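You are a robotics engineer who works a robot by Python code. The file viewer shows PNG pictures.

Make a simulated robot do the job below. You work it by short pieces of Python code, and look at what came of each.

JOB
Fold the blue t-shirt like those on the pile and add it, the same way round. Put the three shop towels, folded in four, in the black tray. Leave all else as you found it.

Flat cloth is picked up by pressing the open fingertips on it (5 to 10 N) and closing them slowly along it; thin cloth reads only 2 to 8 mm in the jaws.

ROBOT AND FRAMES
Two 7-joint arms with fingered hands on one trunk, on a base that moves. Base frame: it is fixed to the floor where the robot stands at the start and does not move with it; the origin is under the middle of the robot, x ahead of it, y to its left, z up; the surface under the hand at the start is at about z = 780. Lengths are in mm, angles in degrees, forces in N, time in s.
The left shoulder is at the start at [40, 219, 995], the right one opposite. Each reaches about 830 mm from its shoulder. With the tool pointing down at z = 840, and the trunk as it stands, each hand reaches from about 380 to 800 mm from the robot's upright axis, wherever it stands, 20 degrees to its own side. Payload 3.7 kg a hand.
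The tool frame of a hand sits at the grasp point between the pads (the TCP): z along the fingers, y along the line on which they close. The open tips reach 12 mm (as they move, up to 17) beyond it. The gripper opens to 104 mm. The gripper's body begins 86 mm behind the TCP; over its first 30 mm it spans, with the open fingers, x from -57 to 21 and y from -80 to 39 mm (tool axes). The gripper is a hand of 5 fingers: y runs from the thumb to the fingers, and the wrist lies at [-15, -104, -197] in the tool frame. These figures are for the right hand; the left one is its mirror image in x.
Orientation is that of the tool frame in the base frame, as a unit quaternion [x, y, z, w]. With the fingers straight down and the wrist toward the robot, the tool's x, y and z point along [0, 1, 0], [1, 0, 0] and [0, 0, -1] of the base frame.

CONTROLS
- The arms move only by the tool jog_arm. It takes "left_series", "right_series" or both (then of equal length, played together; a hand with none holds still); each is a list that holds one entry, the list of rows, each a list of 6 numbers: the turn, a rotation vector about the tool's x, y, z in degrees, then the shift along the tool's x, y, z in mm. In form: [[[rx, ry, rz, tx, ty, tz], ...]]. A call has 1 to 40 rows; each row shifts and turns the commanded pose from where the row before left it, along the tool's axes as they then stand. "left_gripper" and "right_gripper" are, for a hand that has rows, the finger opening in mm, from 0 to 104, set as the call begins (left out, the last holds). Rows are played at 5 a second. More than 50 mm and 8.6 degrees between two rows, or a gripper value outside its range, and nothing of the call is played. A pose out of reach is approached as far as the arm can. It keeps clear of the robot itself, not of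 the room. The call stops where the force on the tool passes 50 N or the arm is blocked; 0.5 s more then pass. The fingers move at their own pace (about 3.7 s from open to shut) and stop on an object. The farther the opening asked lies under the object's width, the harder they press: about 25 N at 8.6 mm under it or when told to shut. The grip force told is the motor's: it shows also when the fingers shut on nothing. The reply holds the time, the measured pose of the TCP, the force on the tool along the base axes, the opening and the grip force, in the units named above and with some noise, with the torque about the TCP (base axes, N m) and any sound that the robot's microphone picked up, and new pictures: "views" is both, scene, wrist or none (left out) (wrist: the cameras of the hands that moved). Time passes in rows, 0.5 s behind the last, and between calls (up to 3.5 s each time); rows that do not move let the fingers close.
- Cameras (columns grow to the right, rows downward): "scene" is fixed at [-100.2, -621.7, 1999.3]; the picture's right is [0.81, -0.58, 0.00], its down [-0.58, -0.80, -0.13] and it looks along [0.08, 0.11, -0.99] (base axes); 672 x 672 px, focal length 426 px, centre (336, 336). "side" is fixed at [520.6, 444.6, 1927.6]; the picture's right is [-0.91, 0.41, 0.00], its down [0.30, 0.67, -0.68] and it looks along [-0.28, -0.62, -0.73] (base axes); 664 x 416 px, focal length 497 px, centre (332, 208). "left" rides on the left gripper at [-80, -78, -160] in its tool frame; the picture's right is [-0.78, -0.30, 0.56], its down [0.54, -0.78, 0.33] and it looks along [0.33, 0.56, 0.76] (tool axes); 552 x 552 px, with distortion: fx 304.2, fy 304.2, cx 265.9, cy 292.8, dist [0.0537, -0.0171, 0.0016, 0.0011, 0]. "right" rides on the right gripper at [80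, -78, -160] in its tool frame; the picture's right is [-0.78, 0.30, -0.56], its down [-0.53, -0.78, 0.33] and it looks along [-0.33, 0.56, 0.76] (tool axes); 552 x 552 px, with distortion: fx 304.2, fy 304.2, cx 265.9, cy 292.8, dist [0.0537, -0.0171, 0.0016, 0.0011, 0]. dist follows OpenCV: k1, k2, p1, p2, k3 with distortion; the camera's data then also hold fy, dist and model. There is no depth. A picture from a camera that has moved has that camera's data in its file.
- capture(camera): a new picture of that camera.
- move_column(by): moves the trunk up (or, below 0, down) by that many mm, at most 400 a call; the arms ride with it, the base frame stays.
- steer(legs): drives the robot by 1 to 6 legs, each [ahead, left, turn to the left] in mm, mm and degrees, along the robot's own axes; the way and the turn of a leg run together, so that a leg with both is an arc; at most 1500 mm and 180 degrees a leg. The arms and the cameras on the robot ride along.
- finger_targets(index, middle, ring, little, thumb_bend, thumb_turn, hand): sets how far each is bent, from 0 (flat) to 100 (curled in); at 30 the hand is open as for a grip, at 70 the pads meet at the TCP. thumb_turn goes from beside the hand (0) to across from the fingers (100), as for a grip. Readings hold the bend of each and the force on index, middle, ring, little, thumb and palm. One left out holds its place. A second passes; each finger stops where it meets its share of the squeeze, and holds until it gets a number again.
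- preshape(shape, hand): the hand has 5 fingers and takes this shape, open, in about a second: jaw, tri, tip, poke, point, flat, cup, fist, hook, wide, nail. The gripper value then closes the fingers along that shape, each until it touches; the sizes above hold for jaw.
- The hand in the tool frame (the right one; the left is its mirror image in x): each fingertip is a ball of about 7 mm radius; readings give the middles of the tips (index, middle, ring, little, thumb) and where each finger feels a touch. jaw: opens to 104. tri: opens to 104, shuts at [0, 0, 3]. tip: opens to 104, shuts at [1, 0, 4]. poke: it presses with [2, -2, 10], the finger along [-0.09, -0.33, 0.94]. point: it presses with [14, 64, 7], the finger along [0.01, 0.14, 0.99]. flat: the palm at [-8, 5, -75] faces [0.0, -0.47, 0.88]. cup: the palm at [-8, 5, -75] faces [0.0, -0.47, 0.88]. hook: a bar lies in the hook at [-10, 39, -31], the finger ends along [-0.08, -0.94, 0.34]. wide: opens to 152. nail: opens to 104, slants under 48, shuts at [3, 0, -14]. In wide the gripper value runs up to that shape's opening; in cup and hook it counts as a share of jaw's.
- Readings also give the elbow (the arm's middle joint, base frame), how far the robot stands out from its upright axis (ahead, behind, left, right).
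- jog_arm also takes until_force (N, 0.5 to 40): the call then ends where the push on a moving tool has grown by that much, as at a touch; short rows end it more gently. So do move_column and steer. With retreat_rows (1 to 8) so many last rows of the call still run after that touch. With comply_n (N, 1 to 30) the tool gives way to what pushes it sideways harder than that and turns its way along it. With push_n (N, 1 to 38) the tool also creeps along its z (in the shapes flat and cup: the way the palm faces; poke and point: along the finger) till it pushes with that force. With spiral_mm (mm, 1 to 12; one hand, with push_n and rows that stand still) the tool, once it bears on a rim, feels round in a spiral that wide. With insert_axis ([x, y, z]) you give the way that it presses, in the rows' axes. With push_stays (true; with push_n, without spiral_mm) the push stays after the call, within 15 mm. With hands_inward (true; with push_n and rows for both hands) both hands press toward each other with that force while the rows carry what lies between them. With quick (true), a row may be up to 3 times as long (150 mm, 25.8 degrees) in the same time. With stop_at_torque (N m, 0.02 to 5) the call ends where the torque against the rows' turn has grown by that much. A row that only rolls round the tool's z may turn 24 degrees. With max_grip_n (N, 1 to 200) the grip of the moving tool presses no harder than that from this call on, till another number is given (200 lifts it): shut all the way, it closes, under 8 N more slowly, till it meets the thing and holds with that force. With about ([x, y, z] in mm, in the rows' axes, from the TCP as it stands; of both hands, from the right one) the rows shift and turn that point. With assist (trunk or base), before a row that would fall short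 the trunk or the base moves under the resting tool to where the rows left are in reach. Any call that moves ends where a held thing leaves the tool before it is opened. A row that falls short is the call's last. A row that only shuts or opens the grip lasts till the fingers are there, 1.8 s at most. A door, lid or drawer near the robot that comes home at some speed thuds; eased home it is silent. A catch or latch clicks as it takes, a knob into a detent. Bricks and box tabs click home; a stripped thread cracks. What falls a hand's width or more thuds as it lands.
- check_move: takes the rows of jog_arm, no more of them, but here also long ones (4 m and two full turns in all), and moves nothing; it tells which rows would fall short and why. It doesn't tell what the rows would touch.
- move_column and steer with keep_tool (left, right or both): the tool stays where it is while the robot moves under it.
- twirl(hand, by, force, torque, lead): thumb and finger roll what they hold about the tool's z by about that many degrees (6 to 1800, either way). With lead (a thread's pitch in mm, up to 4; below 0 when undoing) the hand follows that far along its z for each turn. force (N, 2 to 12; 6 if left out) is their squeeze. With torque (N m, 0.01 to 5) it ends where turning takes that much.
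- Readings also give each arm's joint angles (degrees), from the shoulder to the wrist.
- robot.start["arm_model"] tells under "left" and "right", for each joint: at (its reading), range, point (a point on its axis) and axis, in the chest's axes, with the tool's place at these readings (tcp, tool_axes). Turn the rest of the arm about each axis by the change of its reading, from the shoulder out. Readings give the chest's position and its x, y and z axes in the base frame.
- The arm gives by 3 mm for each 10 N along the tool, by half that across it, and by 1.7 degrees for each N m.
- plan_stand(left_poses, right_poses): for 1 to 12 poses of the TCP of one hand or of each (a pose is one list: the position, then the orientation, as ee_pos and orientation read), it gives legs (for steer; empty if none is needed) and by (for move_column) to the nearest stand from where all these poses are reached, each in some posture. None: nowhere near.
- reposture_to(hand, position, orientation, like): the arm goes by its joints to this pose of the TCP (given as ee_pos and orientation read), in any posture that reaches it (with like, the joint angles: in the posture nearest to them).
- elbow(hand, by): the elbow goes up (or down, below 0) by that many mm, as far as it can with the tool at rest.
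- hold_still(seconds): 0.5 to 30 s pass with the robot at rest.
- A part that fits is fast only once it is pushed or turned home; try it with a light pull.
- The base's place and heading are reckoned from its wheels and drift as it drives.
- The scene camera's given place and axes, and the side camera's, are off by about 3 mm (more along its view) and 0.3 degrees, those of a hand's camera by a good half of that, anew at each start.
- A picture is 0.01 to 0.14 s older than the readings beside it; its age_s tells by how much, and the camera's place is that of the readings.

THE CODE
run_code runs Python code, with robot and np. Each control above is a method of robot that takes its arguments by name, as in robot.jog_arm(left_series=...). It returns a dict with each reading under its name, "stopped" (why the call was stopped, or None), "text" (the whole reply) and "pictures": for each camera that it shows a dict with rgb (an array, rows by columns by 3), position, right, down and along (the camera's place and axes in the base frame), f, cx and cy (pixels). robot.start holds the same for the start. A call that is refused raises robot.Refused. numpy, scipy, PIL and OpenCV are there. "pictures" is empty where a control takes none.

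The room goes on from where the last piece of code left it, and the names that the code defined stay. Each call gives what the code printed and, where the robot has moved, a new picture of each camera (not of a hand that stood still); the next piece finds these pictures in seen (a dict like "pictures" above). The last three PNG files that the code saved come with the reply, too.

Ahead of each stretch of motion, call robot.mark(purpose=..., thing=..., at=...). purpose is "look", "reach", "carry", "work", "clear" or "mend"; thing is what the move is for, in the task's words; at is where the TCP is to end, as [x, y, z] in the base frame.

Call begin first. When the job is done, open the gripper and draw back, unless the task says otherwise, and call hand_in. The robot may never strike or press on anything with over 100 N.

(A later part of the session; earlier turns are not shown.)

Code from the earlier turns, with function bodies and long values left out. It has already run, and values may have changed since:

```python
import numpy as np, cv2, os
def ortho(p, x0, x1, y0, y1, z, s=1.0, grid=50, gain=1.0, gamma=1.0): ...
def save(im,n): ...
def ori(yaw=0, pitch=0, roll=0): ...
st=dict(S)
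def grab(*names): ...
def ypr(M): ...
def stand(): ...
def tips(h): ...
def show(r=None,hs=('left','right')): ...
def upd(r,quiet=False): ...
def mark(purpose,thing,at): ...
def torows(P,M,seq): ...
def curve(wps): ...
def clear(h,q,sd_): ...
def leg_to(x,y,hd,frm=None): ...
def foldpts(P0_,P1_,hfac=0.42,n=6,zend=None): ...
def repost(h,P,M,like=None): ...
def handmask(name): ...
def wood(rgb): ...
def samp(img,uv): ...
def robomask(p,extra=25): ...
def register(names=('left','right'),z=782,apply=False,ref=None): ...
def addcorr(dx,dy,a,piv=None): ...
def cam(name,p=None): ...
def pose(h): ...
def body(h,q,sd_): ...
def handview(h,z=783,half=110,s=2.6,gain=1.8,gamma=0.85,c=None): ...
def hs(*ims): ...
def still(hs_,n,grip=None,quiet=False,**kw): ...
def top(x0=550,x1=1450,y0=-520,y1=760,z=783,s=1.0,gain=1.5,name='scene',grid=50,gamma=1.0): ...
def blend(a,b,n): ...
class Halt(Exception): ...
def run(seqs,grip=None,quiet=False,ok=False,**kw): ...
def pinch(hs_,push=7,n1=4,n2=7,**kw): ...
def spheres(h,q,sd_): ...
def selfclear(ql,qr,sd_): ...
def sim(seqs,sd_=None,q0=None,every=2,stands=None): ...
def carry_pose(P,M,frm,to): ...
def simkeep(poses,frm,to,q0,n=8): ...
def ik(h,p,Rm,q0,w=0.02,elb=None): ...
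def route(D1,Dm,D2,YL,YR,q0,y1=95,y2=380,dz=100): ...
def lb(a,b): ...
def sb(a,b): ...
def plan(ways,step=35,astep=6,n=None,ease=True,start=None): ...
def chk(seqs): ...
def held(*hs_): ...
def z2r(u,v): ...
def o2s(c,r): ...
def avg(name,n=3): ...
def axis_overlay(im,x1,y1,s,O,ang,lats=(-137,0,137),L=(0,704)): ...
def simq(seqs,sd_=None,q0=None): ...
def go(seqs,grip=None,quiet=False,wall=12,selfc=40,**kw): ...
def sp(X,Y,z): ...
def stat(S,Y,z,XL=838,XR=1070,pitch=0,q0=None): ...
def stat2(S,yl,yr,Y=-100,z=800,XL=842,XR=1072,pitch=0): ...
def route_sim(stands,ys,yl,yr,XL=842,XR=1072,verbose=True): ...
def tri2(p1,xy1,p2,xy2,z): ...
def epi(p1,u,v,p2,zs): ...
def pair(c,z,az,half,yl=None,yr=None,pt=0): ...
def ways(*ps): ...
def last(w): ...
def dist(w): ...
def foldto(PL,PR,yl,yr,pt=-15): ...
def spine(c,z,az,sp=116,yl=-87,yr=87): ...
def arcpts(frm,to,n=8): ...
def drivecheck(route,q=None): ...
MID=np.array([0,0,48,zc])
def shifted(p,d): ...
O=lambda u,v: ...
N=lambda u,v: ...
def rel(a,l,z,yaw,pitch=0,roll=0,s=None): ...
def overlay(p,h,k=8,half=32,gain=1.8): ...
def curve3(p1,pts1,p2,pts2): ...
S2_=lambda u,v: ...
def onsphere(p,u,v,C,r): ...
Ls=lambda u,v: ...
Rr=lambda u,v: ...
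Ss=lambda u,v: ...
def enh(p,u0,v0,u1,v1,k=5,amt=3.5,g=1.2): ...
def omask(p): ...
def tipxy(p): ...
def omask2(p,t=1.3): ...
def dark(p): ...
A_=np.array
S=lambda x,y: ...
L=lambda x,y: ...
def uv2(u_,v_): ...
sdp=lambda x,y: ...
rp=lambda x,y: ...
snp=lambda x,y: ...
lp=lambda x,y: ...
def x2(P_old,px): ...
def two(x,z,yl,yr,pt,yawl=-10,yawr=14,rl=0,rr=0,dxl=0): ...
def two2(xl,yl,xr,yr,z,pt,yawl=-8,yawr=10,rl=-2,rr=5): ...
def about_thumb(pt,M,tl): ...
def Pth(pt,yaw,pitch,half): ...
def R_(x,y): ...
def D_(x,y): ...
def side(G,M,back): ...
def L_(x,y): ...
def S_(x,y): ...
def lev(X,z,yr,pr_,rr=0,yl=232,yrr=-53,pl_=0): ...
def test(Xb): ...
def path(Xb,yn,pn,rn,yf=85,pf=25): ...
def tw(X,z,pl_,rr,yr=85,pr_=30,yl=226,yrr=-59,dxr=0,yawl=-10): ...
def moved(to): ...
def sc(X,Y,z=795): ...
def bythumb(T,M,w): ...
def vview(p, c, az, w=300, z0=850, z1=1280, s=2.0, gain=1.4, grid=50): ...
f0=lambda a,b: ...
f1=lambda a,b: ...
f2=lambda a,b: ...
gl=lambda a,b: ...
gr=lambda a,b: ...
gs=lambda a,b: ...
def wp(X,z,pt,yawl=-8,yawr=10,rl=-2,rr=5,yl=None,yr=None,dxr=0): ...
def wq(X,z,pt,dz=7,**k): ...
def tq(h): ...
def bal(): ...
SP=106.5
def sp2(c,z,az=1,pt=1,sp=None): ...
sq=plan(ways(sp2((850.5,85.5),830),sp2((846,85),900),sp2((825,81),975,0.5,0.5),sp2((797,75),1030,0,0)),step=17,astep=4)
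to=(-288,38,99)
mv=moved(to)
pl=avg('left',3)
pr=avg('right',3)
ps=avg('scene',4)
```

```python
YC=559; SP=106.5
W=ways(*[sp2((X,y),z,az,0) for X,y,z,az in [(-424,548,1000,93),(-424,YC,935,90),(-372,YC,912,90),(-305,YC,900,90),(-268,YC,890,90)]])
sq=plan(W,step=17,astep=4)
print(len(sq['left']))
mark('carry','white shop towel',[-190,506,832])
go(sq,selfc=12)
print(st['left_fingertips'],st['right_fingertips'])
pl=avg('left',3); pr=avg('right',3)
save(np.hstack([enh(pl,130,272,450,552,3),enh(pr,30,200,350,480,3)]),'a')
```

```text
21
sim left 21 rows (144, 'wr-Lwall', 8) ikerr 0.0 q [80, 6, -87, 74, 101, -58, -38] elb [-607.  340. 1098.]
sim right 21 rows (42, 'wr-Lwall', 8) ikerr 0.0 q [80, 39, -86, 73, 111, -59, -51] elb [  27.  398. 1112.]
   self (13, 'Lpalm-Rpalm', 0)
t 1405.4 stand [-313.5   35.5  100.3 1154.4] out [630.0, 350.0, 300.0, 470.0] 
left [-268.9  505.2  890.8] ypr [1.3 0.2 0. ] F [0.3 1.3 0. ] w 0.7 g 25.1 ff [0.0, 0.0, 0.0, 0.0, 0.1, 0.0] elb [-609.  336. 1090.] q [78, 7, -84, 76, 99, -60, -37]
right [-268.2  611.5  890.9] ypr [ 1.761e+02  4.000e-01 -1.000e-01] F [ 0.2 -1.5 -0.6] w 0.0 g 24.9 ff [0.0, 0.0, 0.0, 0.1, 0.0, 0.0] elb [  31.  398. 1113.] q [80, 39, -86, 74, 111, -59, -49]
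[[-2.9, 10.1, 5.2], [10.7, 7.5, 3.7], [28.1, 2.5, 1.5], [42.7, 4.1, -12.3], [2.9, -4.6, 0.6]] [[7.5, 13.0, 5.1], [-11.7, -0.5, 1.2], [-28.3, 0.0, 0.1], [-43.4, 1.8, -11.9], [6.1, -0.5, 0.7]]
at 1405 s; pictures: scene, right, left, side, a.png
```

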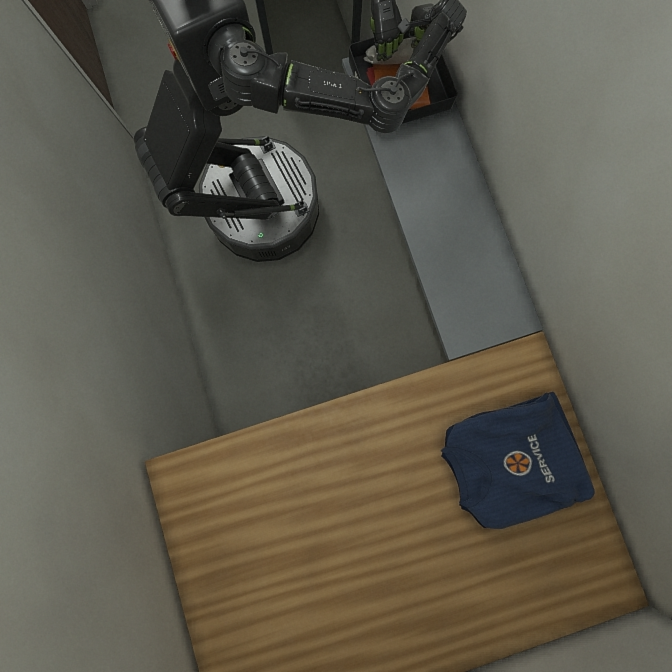

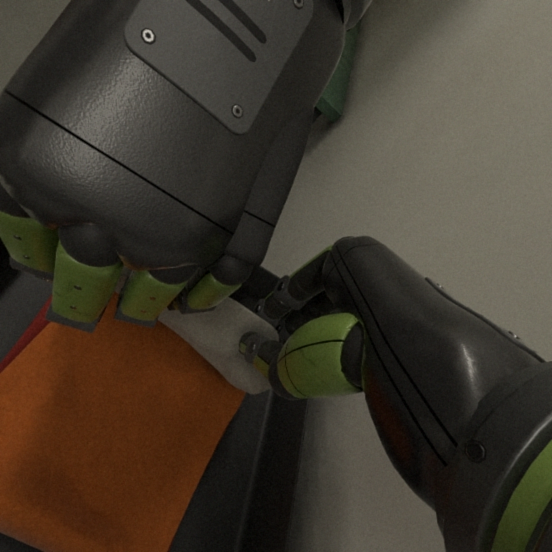

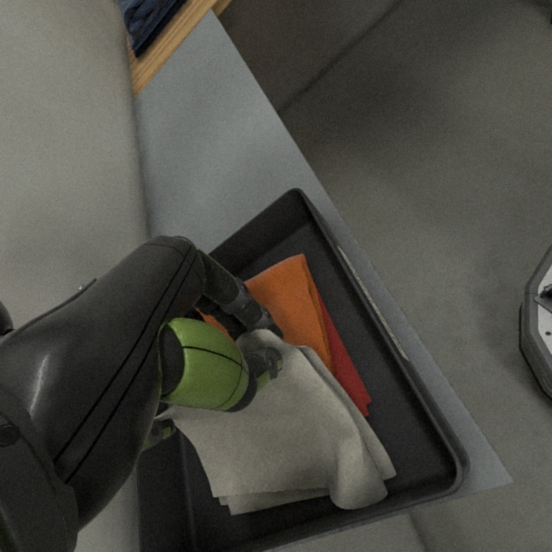

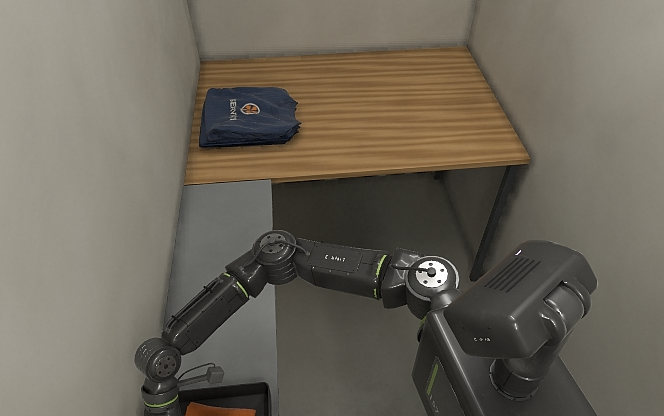

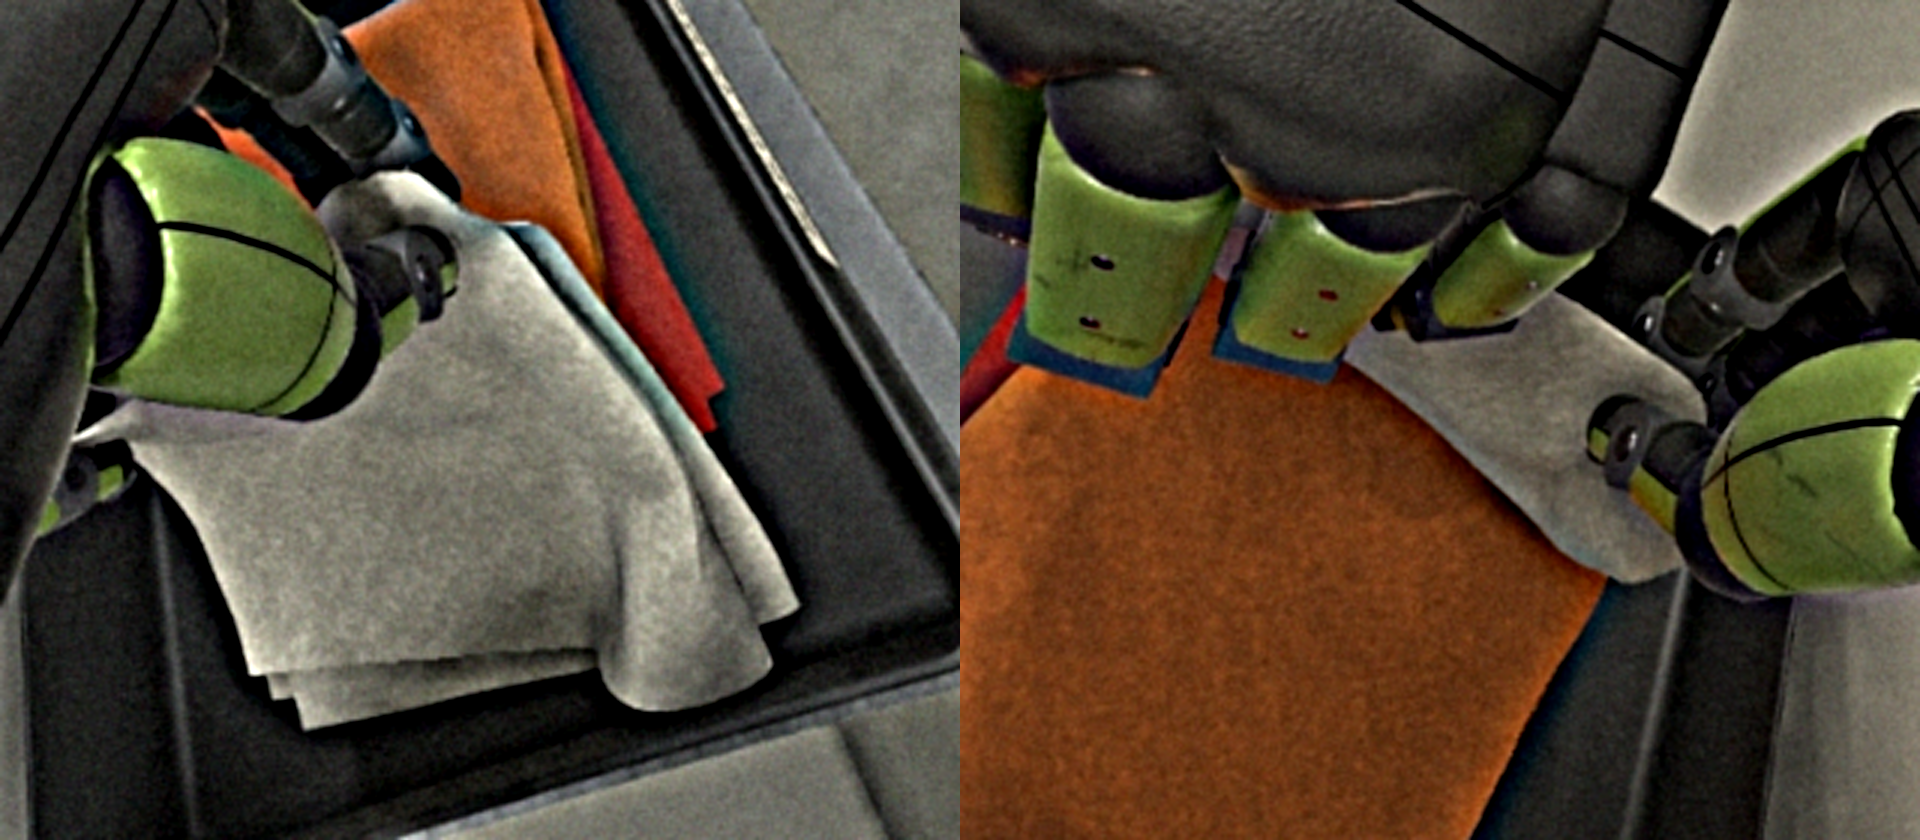

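```python
W=ways(*[sp2((X,y),z,az,0) for X,y,z,az in [(-235,YC+1,870,89),(-208,YC+2,848,88),(-193,YC+3,835,87)]])
sq=plan(W,step=11,astep=4)
print(len(sq['left']))
go(sq,selfc=12)
print(st['left_fingertips'],st['right_fingertips'])
pl=avg('left',3); pr=avg('right',3); ps=avg('scene',6)
save(np.hstack([enh(pl,130,272,450,552,3),enh(pr,30,200,350,480,3)]),'a')
save(ortho(ps,-420,-80,420,740,812,2.6,50,1.5),'b')
```

```text
12
sim left 12 rows (109, 'palm-shelf', 11) ikerr 0.0 q [74, -9, -90, 56, 102, -55, -46] elb [-525.  341. 1071.]
sim right 12 rows (41, 'lf-Lwall', 10) ikerr 0.0 q [73, 46, -85, 71, 114, -57, -60] elb [  65.  372. 1090.]
   self (18, 'Lpalm-Rpalm', 0)
t 1408.7 stand [-313.5   35.5  100.3 1154.4] out [620.0, 350.0, 280.0, 500.0] 
left [-196.   509.2  834.9] ypr [-1.5 -0.1 -0. ] F [0.5 0.7 0.4] w 0.7 g 24.7 ff [0.0, 0.0, 0.1, 0.0, 0.0, 0.0] elb [-528.  339. 1064.] q [73, -7, -87, 58, 98, -57, -45]
right [-190.4  614.9  835. ] ypr [173.   -0.2  -0. ] F [-0.  -1.2 -0.6] w 0.0 g 24.4 ff [0.1, 0.0, 0.0, 0.0, 0.1, 0.1] elb [  69.  372. 1088.] q [73, 46, -84, 72, 112, -57, -58]
[[-2.9, 10.1, 5.2], [10.7, 7.5, 3.7], [28.1, 2.5, 1.5], [42.7, 4.1, -12.3], [2.9, -4.6, 0.6]] [[7.5, 13.0, 5.1], [-11.7, -0.5, 1.2], [-28.3, 0.0, 0.1], [-43.4, 1.8, -11.9], [6.1, -0.5, 0.7]]
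at 1409 s; pictures: scene, right, left, side, a.png, b.png
```

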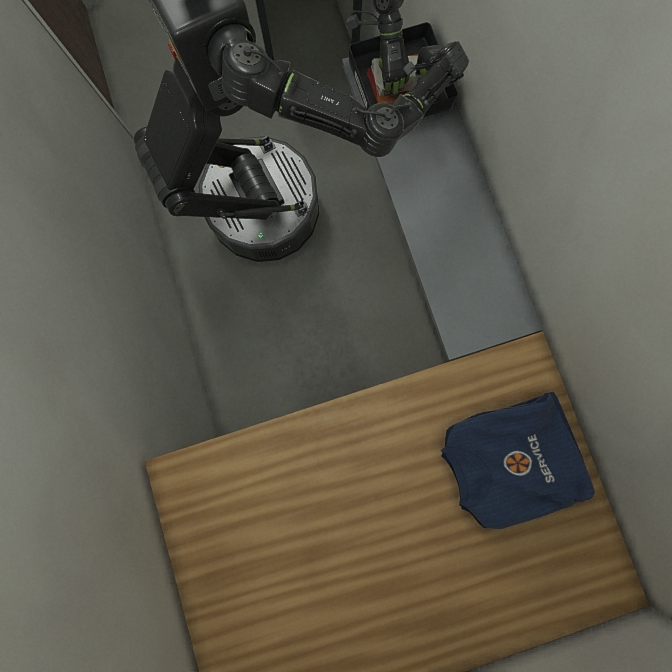

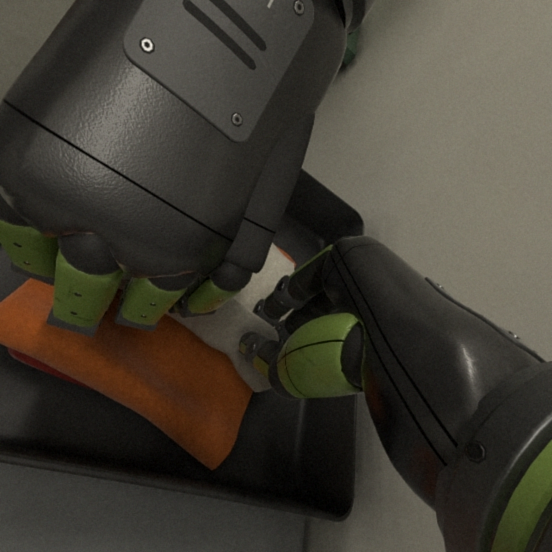

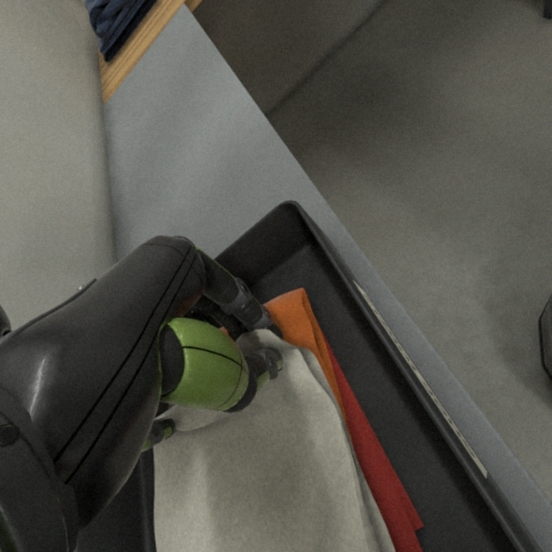

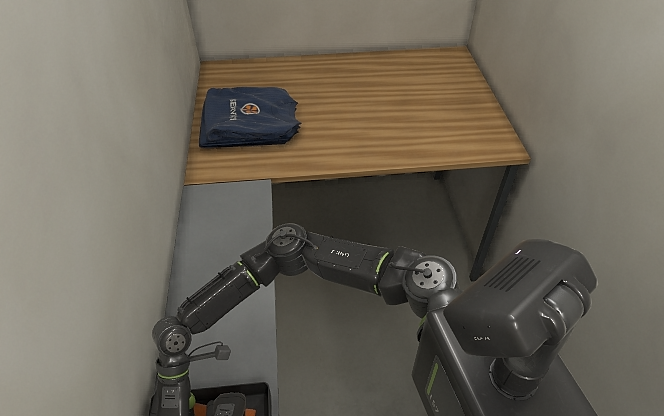

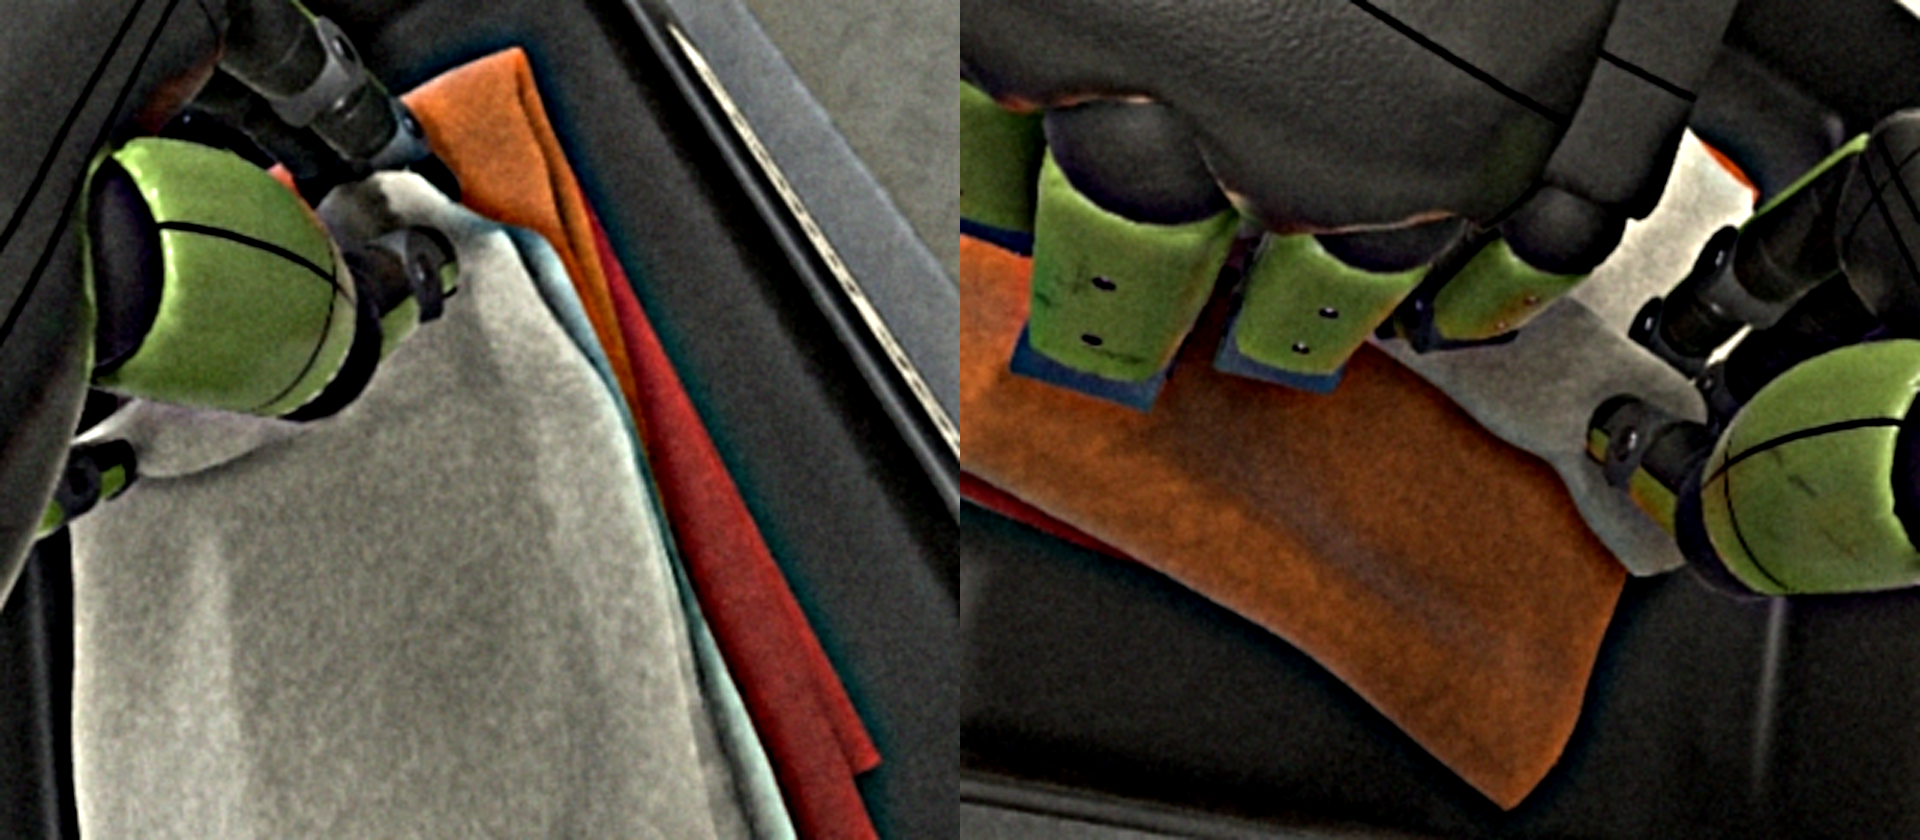

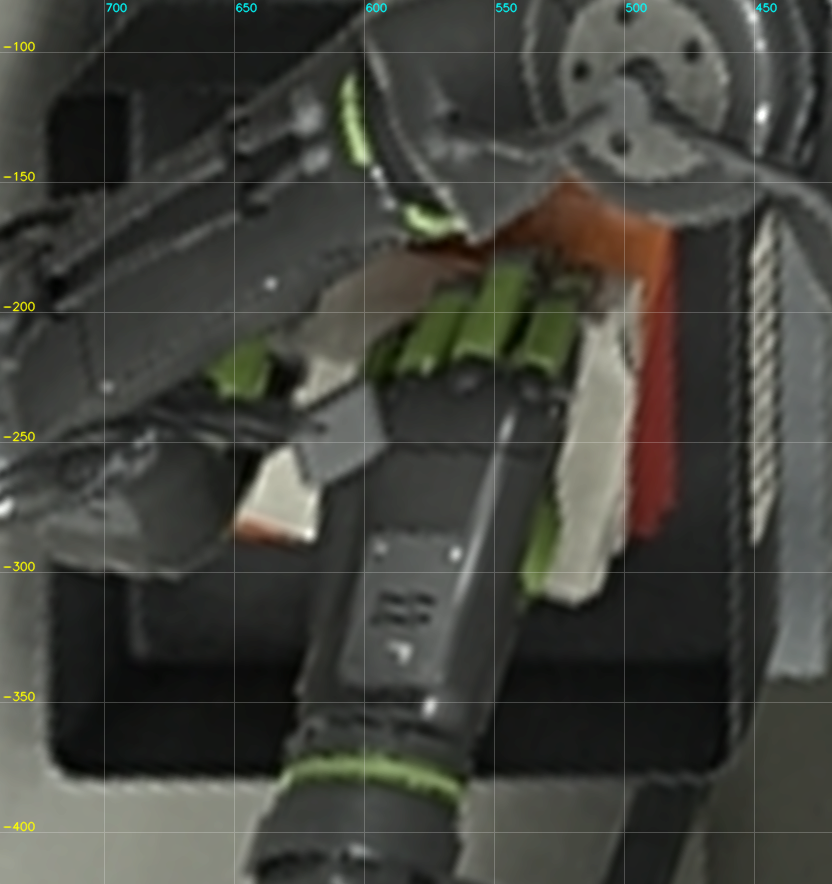

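```python
mark('clear','white shop towel',pose('left')[0]+[25,0,60])
still(['left','right'],6,grip={'left':28,'right':28})
pl=avg('left',3); pr=avg('right',3)
save(np.hstack([enh(pl,130,252,430,552,3),enh(pr,60,200,360,500,3)]),'a')
print(st['left_fingertips'],st['right_fingertips'])
```

```text
t 1410.7 stand [-313.5   35.5  100.3 1154.4] out [620.0, 350.0, 280.0, 500.0] 
left [-196.   509.2  834.9] ypr [-1.5 -0.1 -0. ] F [0.3 0.3 0.4] w 30.0 g 0.1 ff [0.0, 0.0, 0.0, 0.0, 0.1, 0.1] elb [-528.  339. 1064.] q [73, -7, -87, 58, 98, -57, -45]
right [-190.5  614.9  835. ] ypr [173.   -0.2  -0. ] F [ 0.1 -0.8 -0.5] w 28.1 g 0.1 ff [0.0, 0.0, 0.0, 0.0, 0.1, 0.0] elb [  69.  372. 1088.] q [73, 46, -84, 72, 112, -57, -58]
[[-5.7, 21.0, 4.4], [11.3, 20.9, 4.4], [28.2, 21.4, 0.0], [42.2, 24.2, -12.5], [-0.3, -21.3, 3.0]] [[6.0, 21.2, 4.4], [-10.3, 21.7, 4.3], [-26.5, 21.9, 1.3], [-42.5, 22.6, -11.5], [0.4, -21.8, 2.9]]
at 1411 s; pictures: scene, right, left, side, a.png
```

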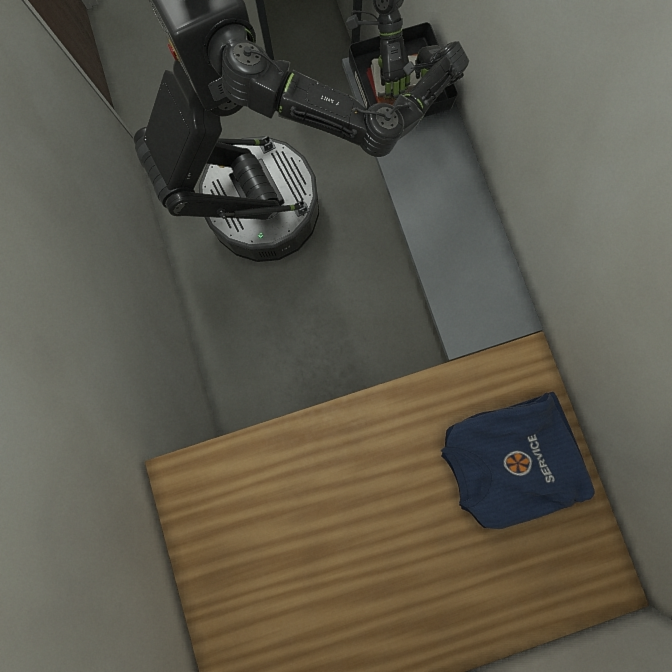

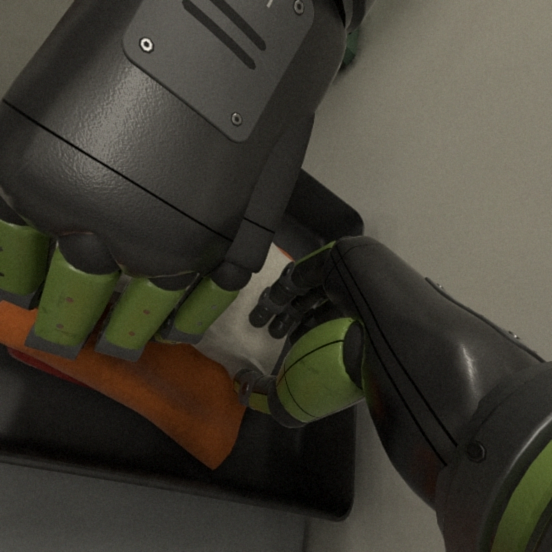

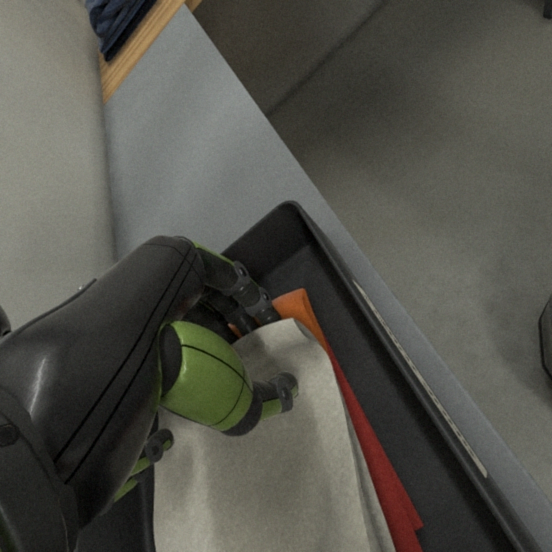

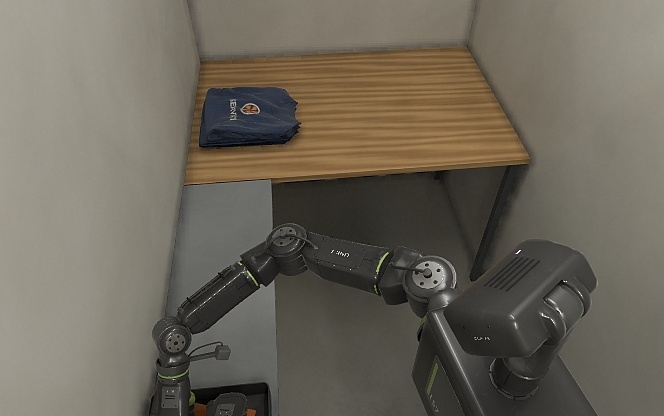

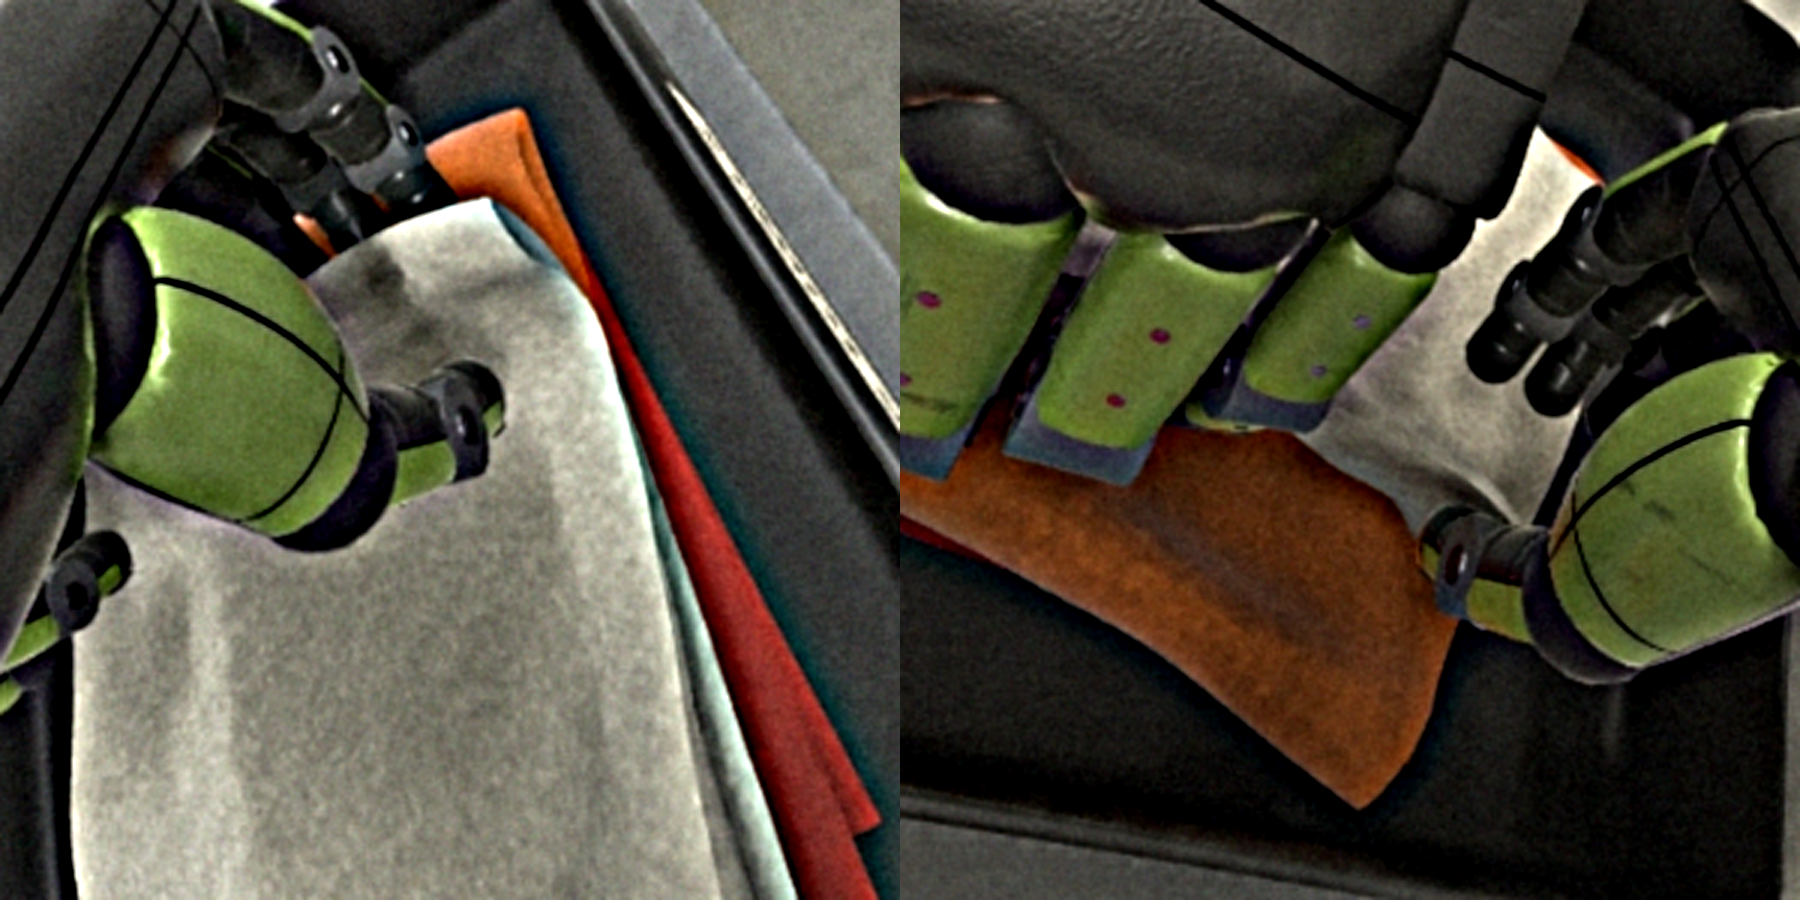

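```python
W={h:[(pose(h)[0]+d,pose(h)[1]) for d in ([18,0,1],[33,0,9],[38,0,35],[36,0,75])] for h in ('left','right')}
sq=plan(W,step=11)
go(sq,selfc=8)
pl=avg('left',3); pr=avg('right',3); ps=avg('scene',6)
save(np.hstack([enh(pl,130,252,430,552,3),enh(pr,60,200,360,500,3)]),'a')
save(np.hstack([ortho(p,-400,-80,420,720,820,2.0,50,1.3) for p in (pl,pr,ps)]),'b')
```

```text
sim left 12 rows (109, 'palm-shelf', 0) ikerr 0.1 q [83, -14, -90, 53, 107, -58, -42] elb [-497.  348. 1120.]
sim right 12 rows (41, 'lf-Lwall', 0) ikerr 0.0 q [79, 52, -82, 74, 114, -66, -58] elb [  90.  360. 1120.]
   self (17, 'Lpalm-Rpalm', 0)
t 1413.5 stand [-313.5   35.5  100.3 1154.6] out [610.0, 350.0, 280.0, 520.0] 
left [-159.9  509.7  909.4] ypr [-1.5 -0.1 -0.1] F [0.5 0.5 0.3] w 30.0 g 0.1 ff [0.0, 0.1, 0.0, 0.1, 0.0, 0.0] elb [-500.  346. 1106.] q [80, -13, -84, 56, 100, -62, -40]
right [-155.8  614.9  910.2] ypr [ 1.73e+02 -3.00e-01 -1.00e-01] F [ 0.3 -1.  -0.7] w 28.1 g 0.1 ff [0.0, 0.1, 0.0, 0.1, 0.0, 0.0] elb [  94.  360. 1122.] q [80, 52, -82, 76, 114, -66, -56]
at 1414 s; pictures: scene, right, left, side, a.png, b.png
```

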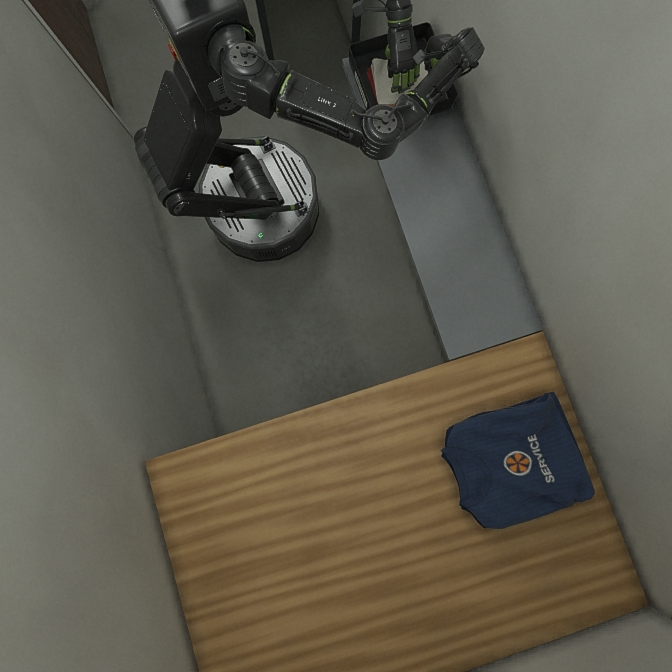

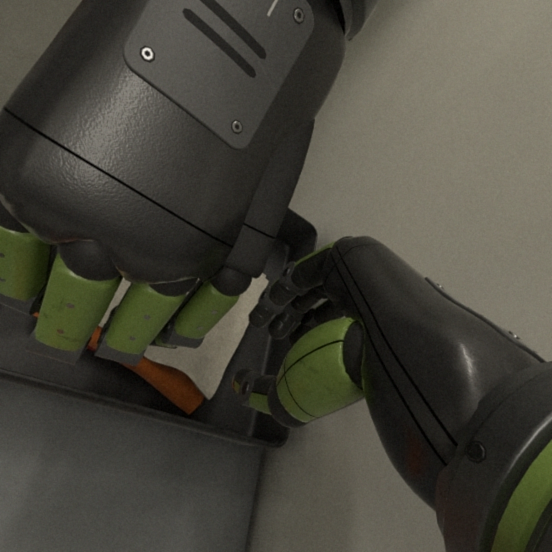

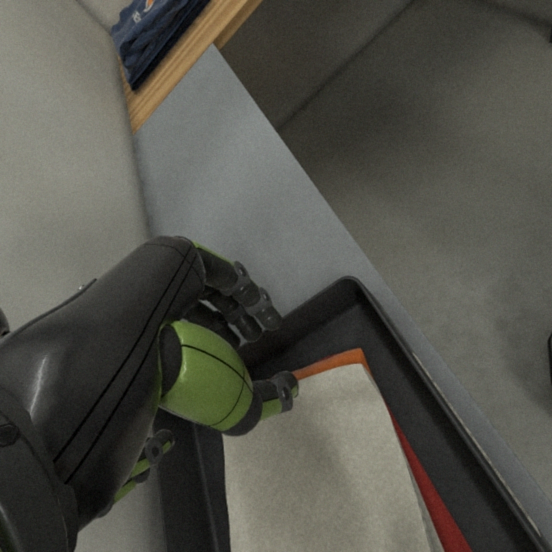

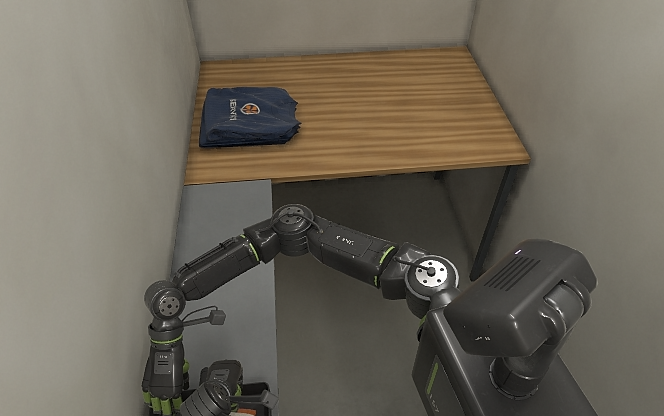

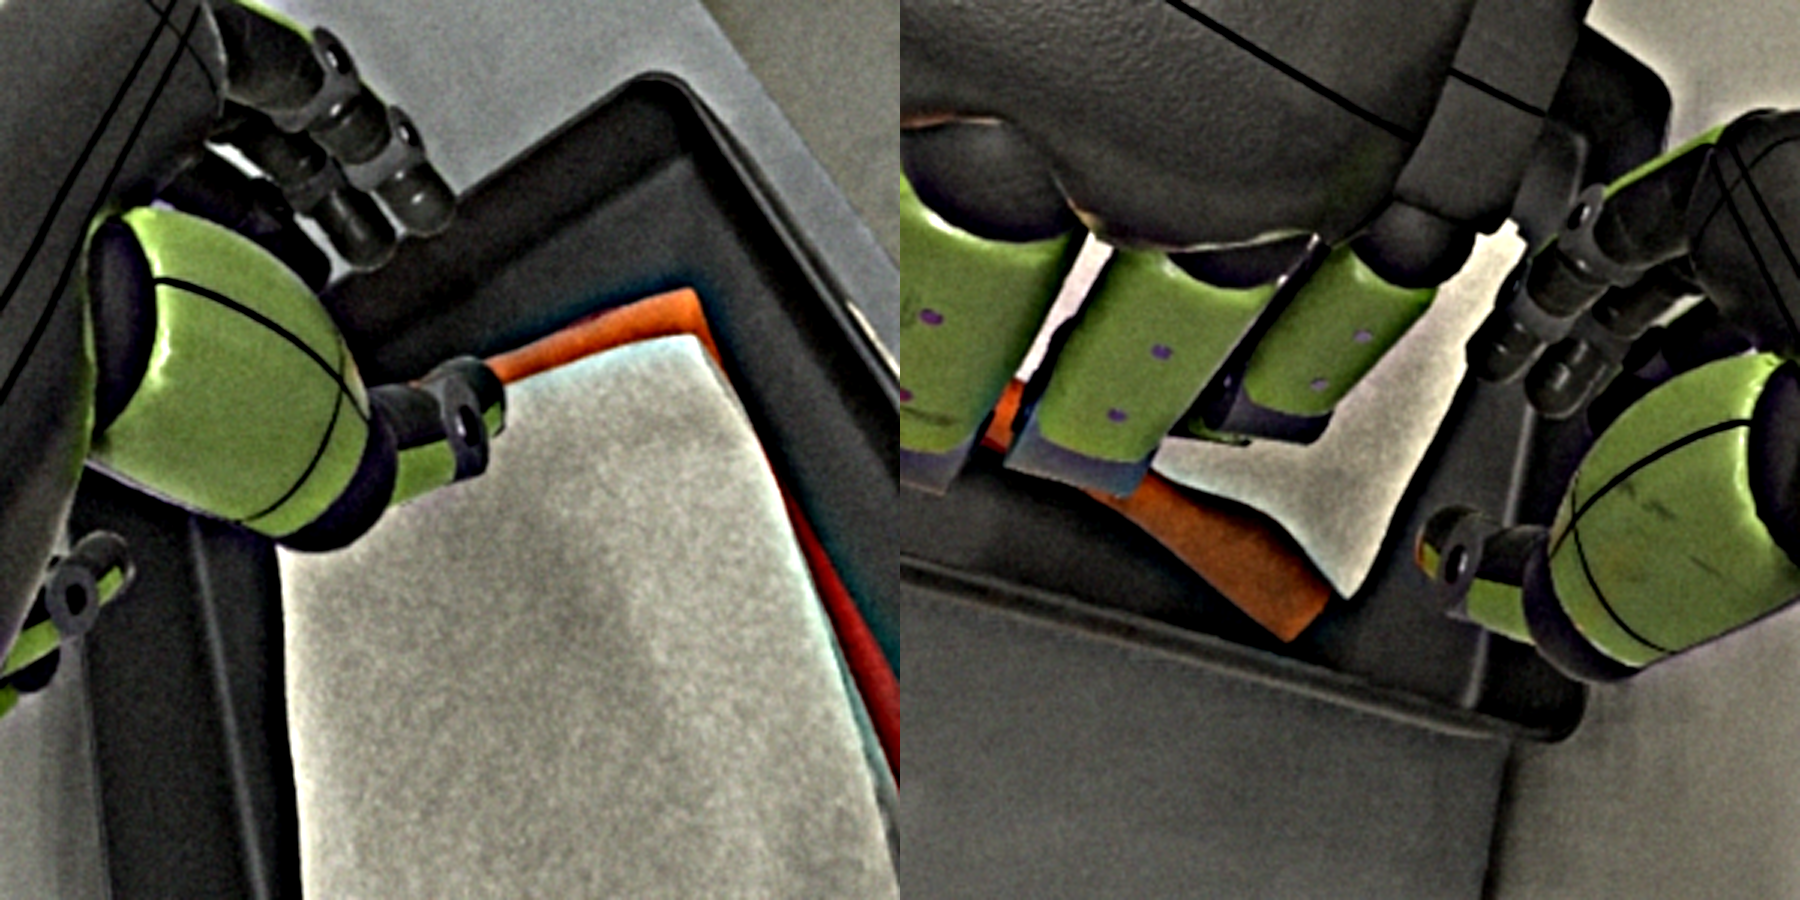

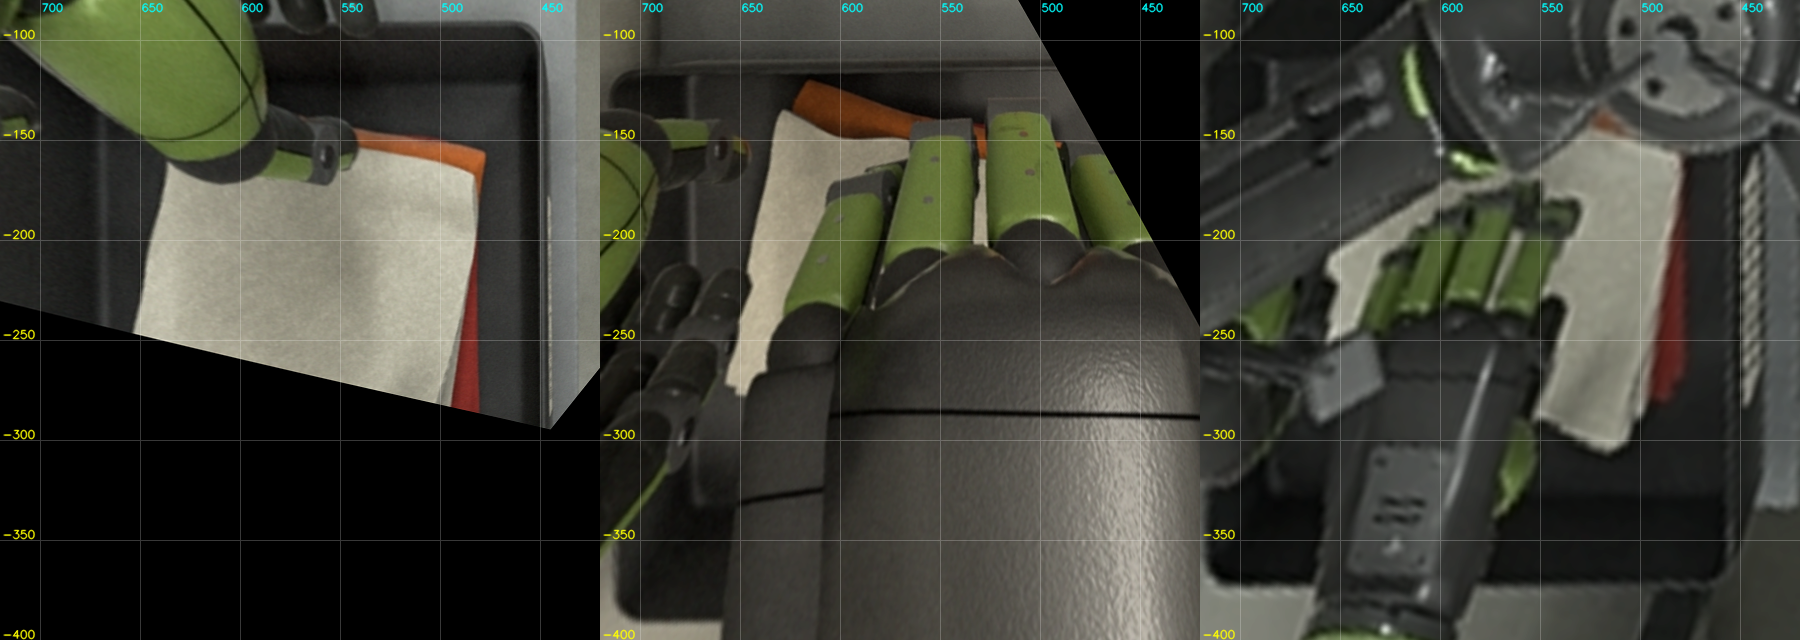

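```python
W={'left':[(A_([-215,480,955.]),ori(8)),(A_([-370,450,1000.]),ori(35))],'right':[(A_([-130,580,960.]),ori(165)),(A_([-60,450,1000.]),ori(135))]}
sq=plan(W,step=24,astep=5)
mark('clear','white shop towel',W['left'][-1][0])
go(sq,selfc=12,grip={'left':70,'right':70})
pl=avg('left',5); pr=avg('right',5); ps=avg('scene',8)
save(np.hstack([pl['rgb'],pr['rgb']]),'a')
save(np.hstack([ortho(p,-400,-80,420,720,818,2.0,50,1.3) for p in (pl,pr,ps)]),'b')
```

```text
sim left 13 rows (141, 'wr-Lwall', 0) ikerr 0.0 q [98, 31, -92, 112, 86, -54, 19] elb [-732.  284. 1195.]
sim right 13 rows (44, 'lf-Lwall', 0) ikerr 0.0 q [89, 95, -80, 127, 97, -60, -3] elb [ 207.  161. 1160.]
   self (20, 'Lpalm-Rpalm', 0)
t 1416.6 stand [-313.5   35.5  100.3 1155. ] out [480.0, 350.0, 430.0, 600.0] 
left [-370.3  448.2 1000.3] ypr [35.3 -0.  -0.1] F [0.6 0.6 0.4] w 68.8 g 0.0 ff [0.1, 0.0, 0.0, 0.0, 0.0, 0.0] elb [-734.  281. 1175.] q [94, 32, -86, 113, 84, -59, 19]
right [ -60.1  449.6 1000. ] ypr [ 1.349e+02 -1.000e-01  2.000e-01] F [-0.1 -0.8 -0.9] w 69.2 g 0.0 ff [0.0, 0.0, 0.0, 0.0, 0.0, 0.0] elb [ 212.  165. 1159.] q [89, 94, -80, 128, 96, -60, -1]
at 1417 s; pictures: scene, right, left, side, a.png, b.png
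```

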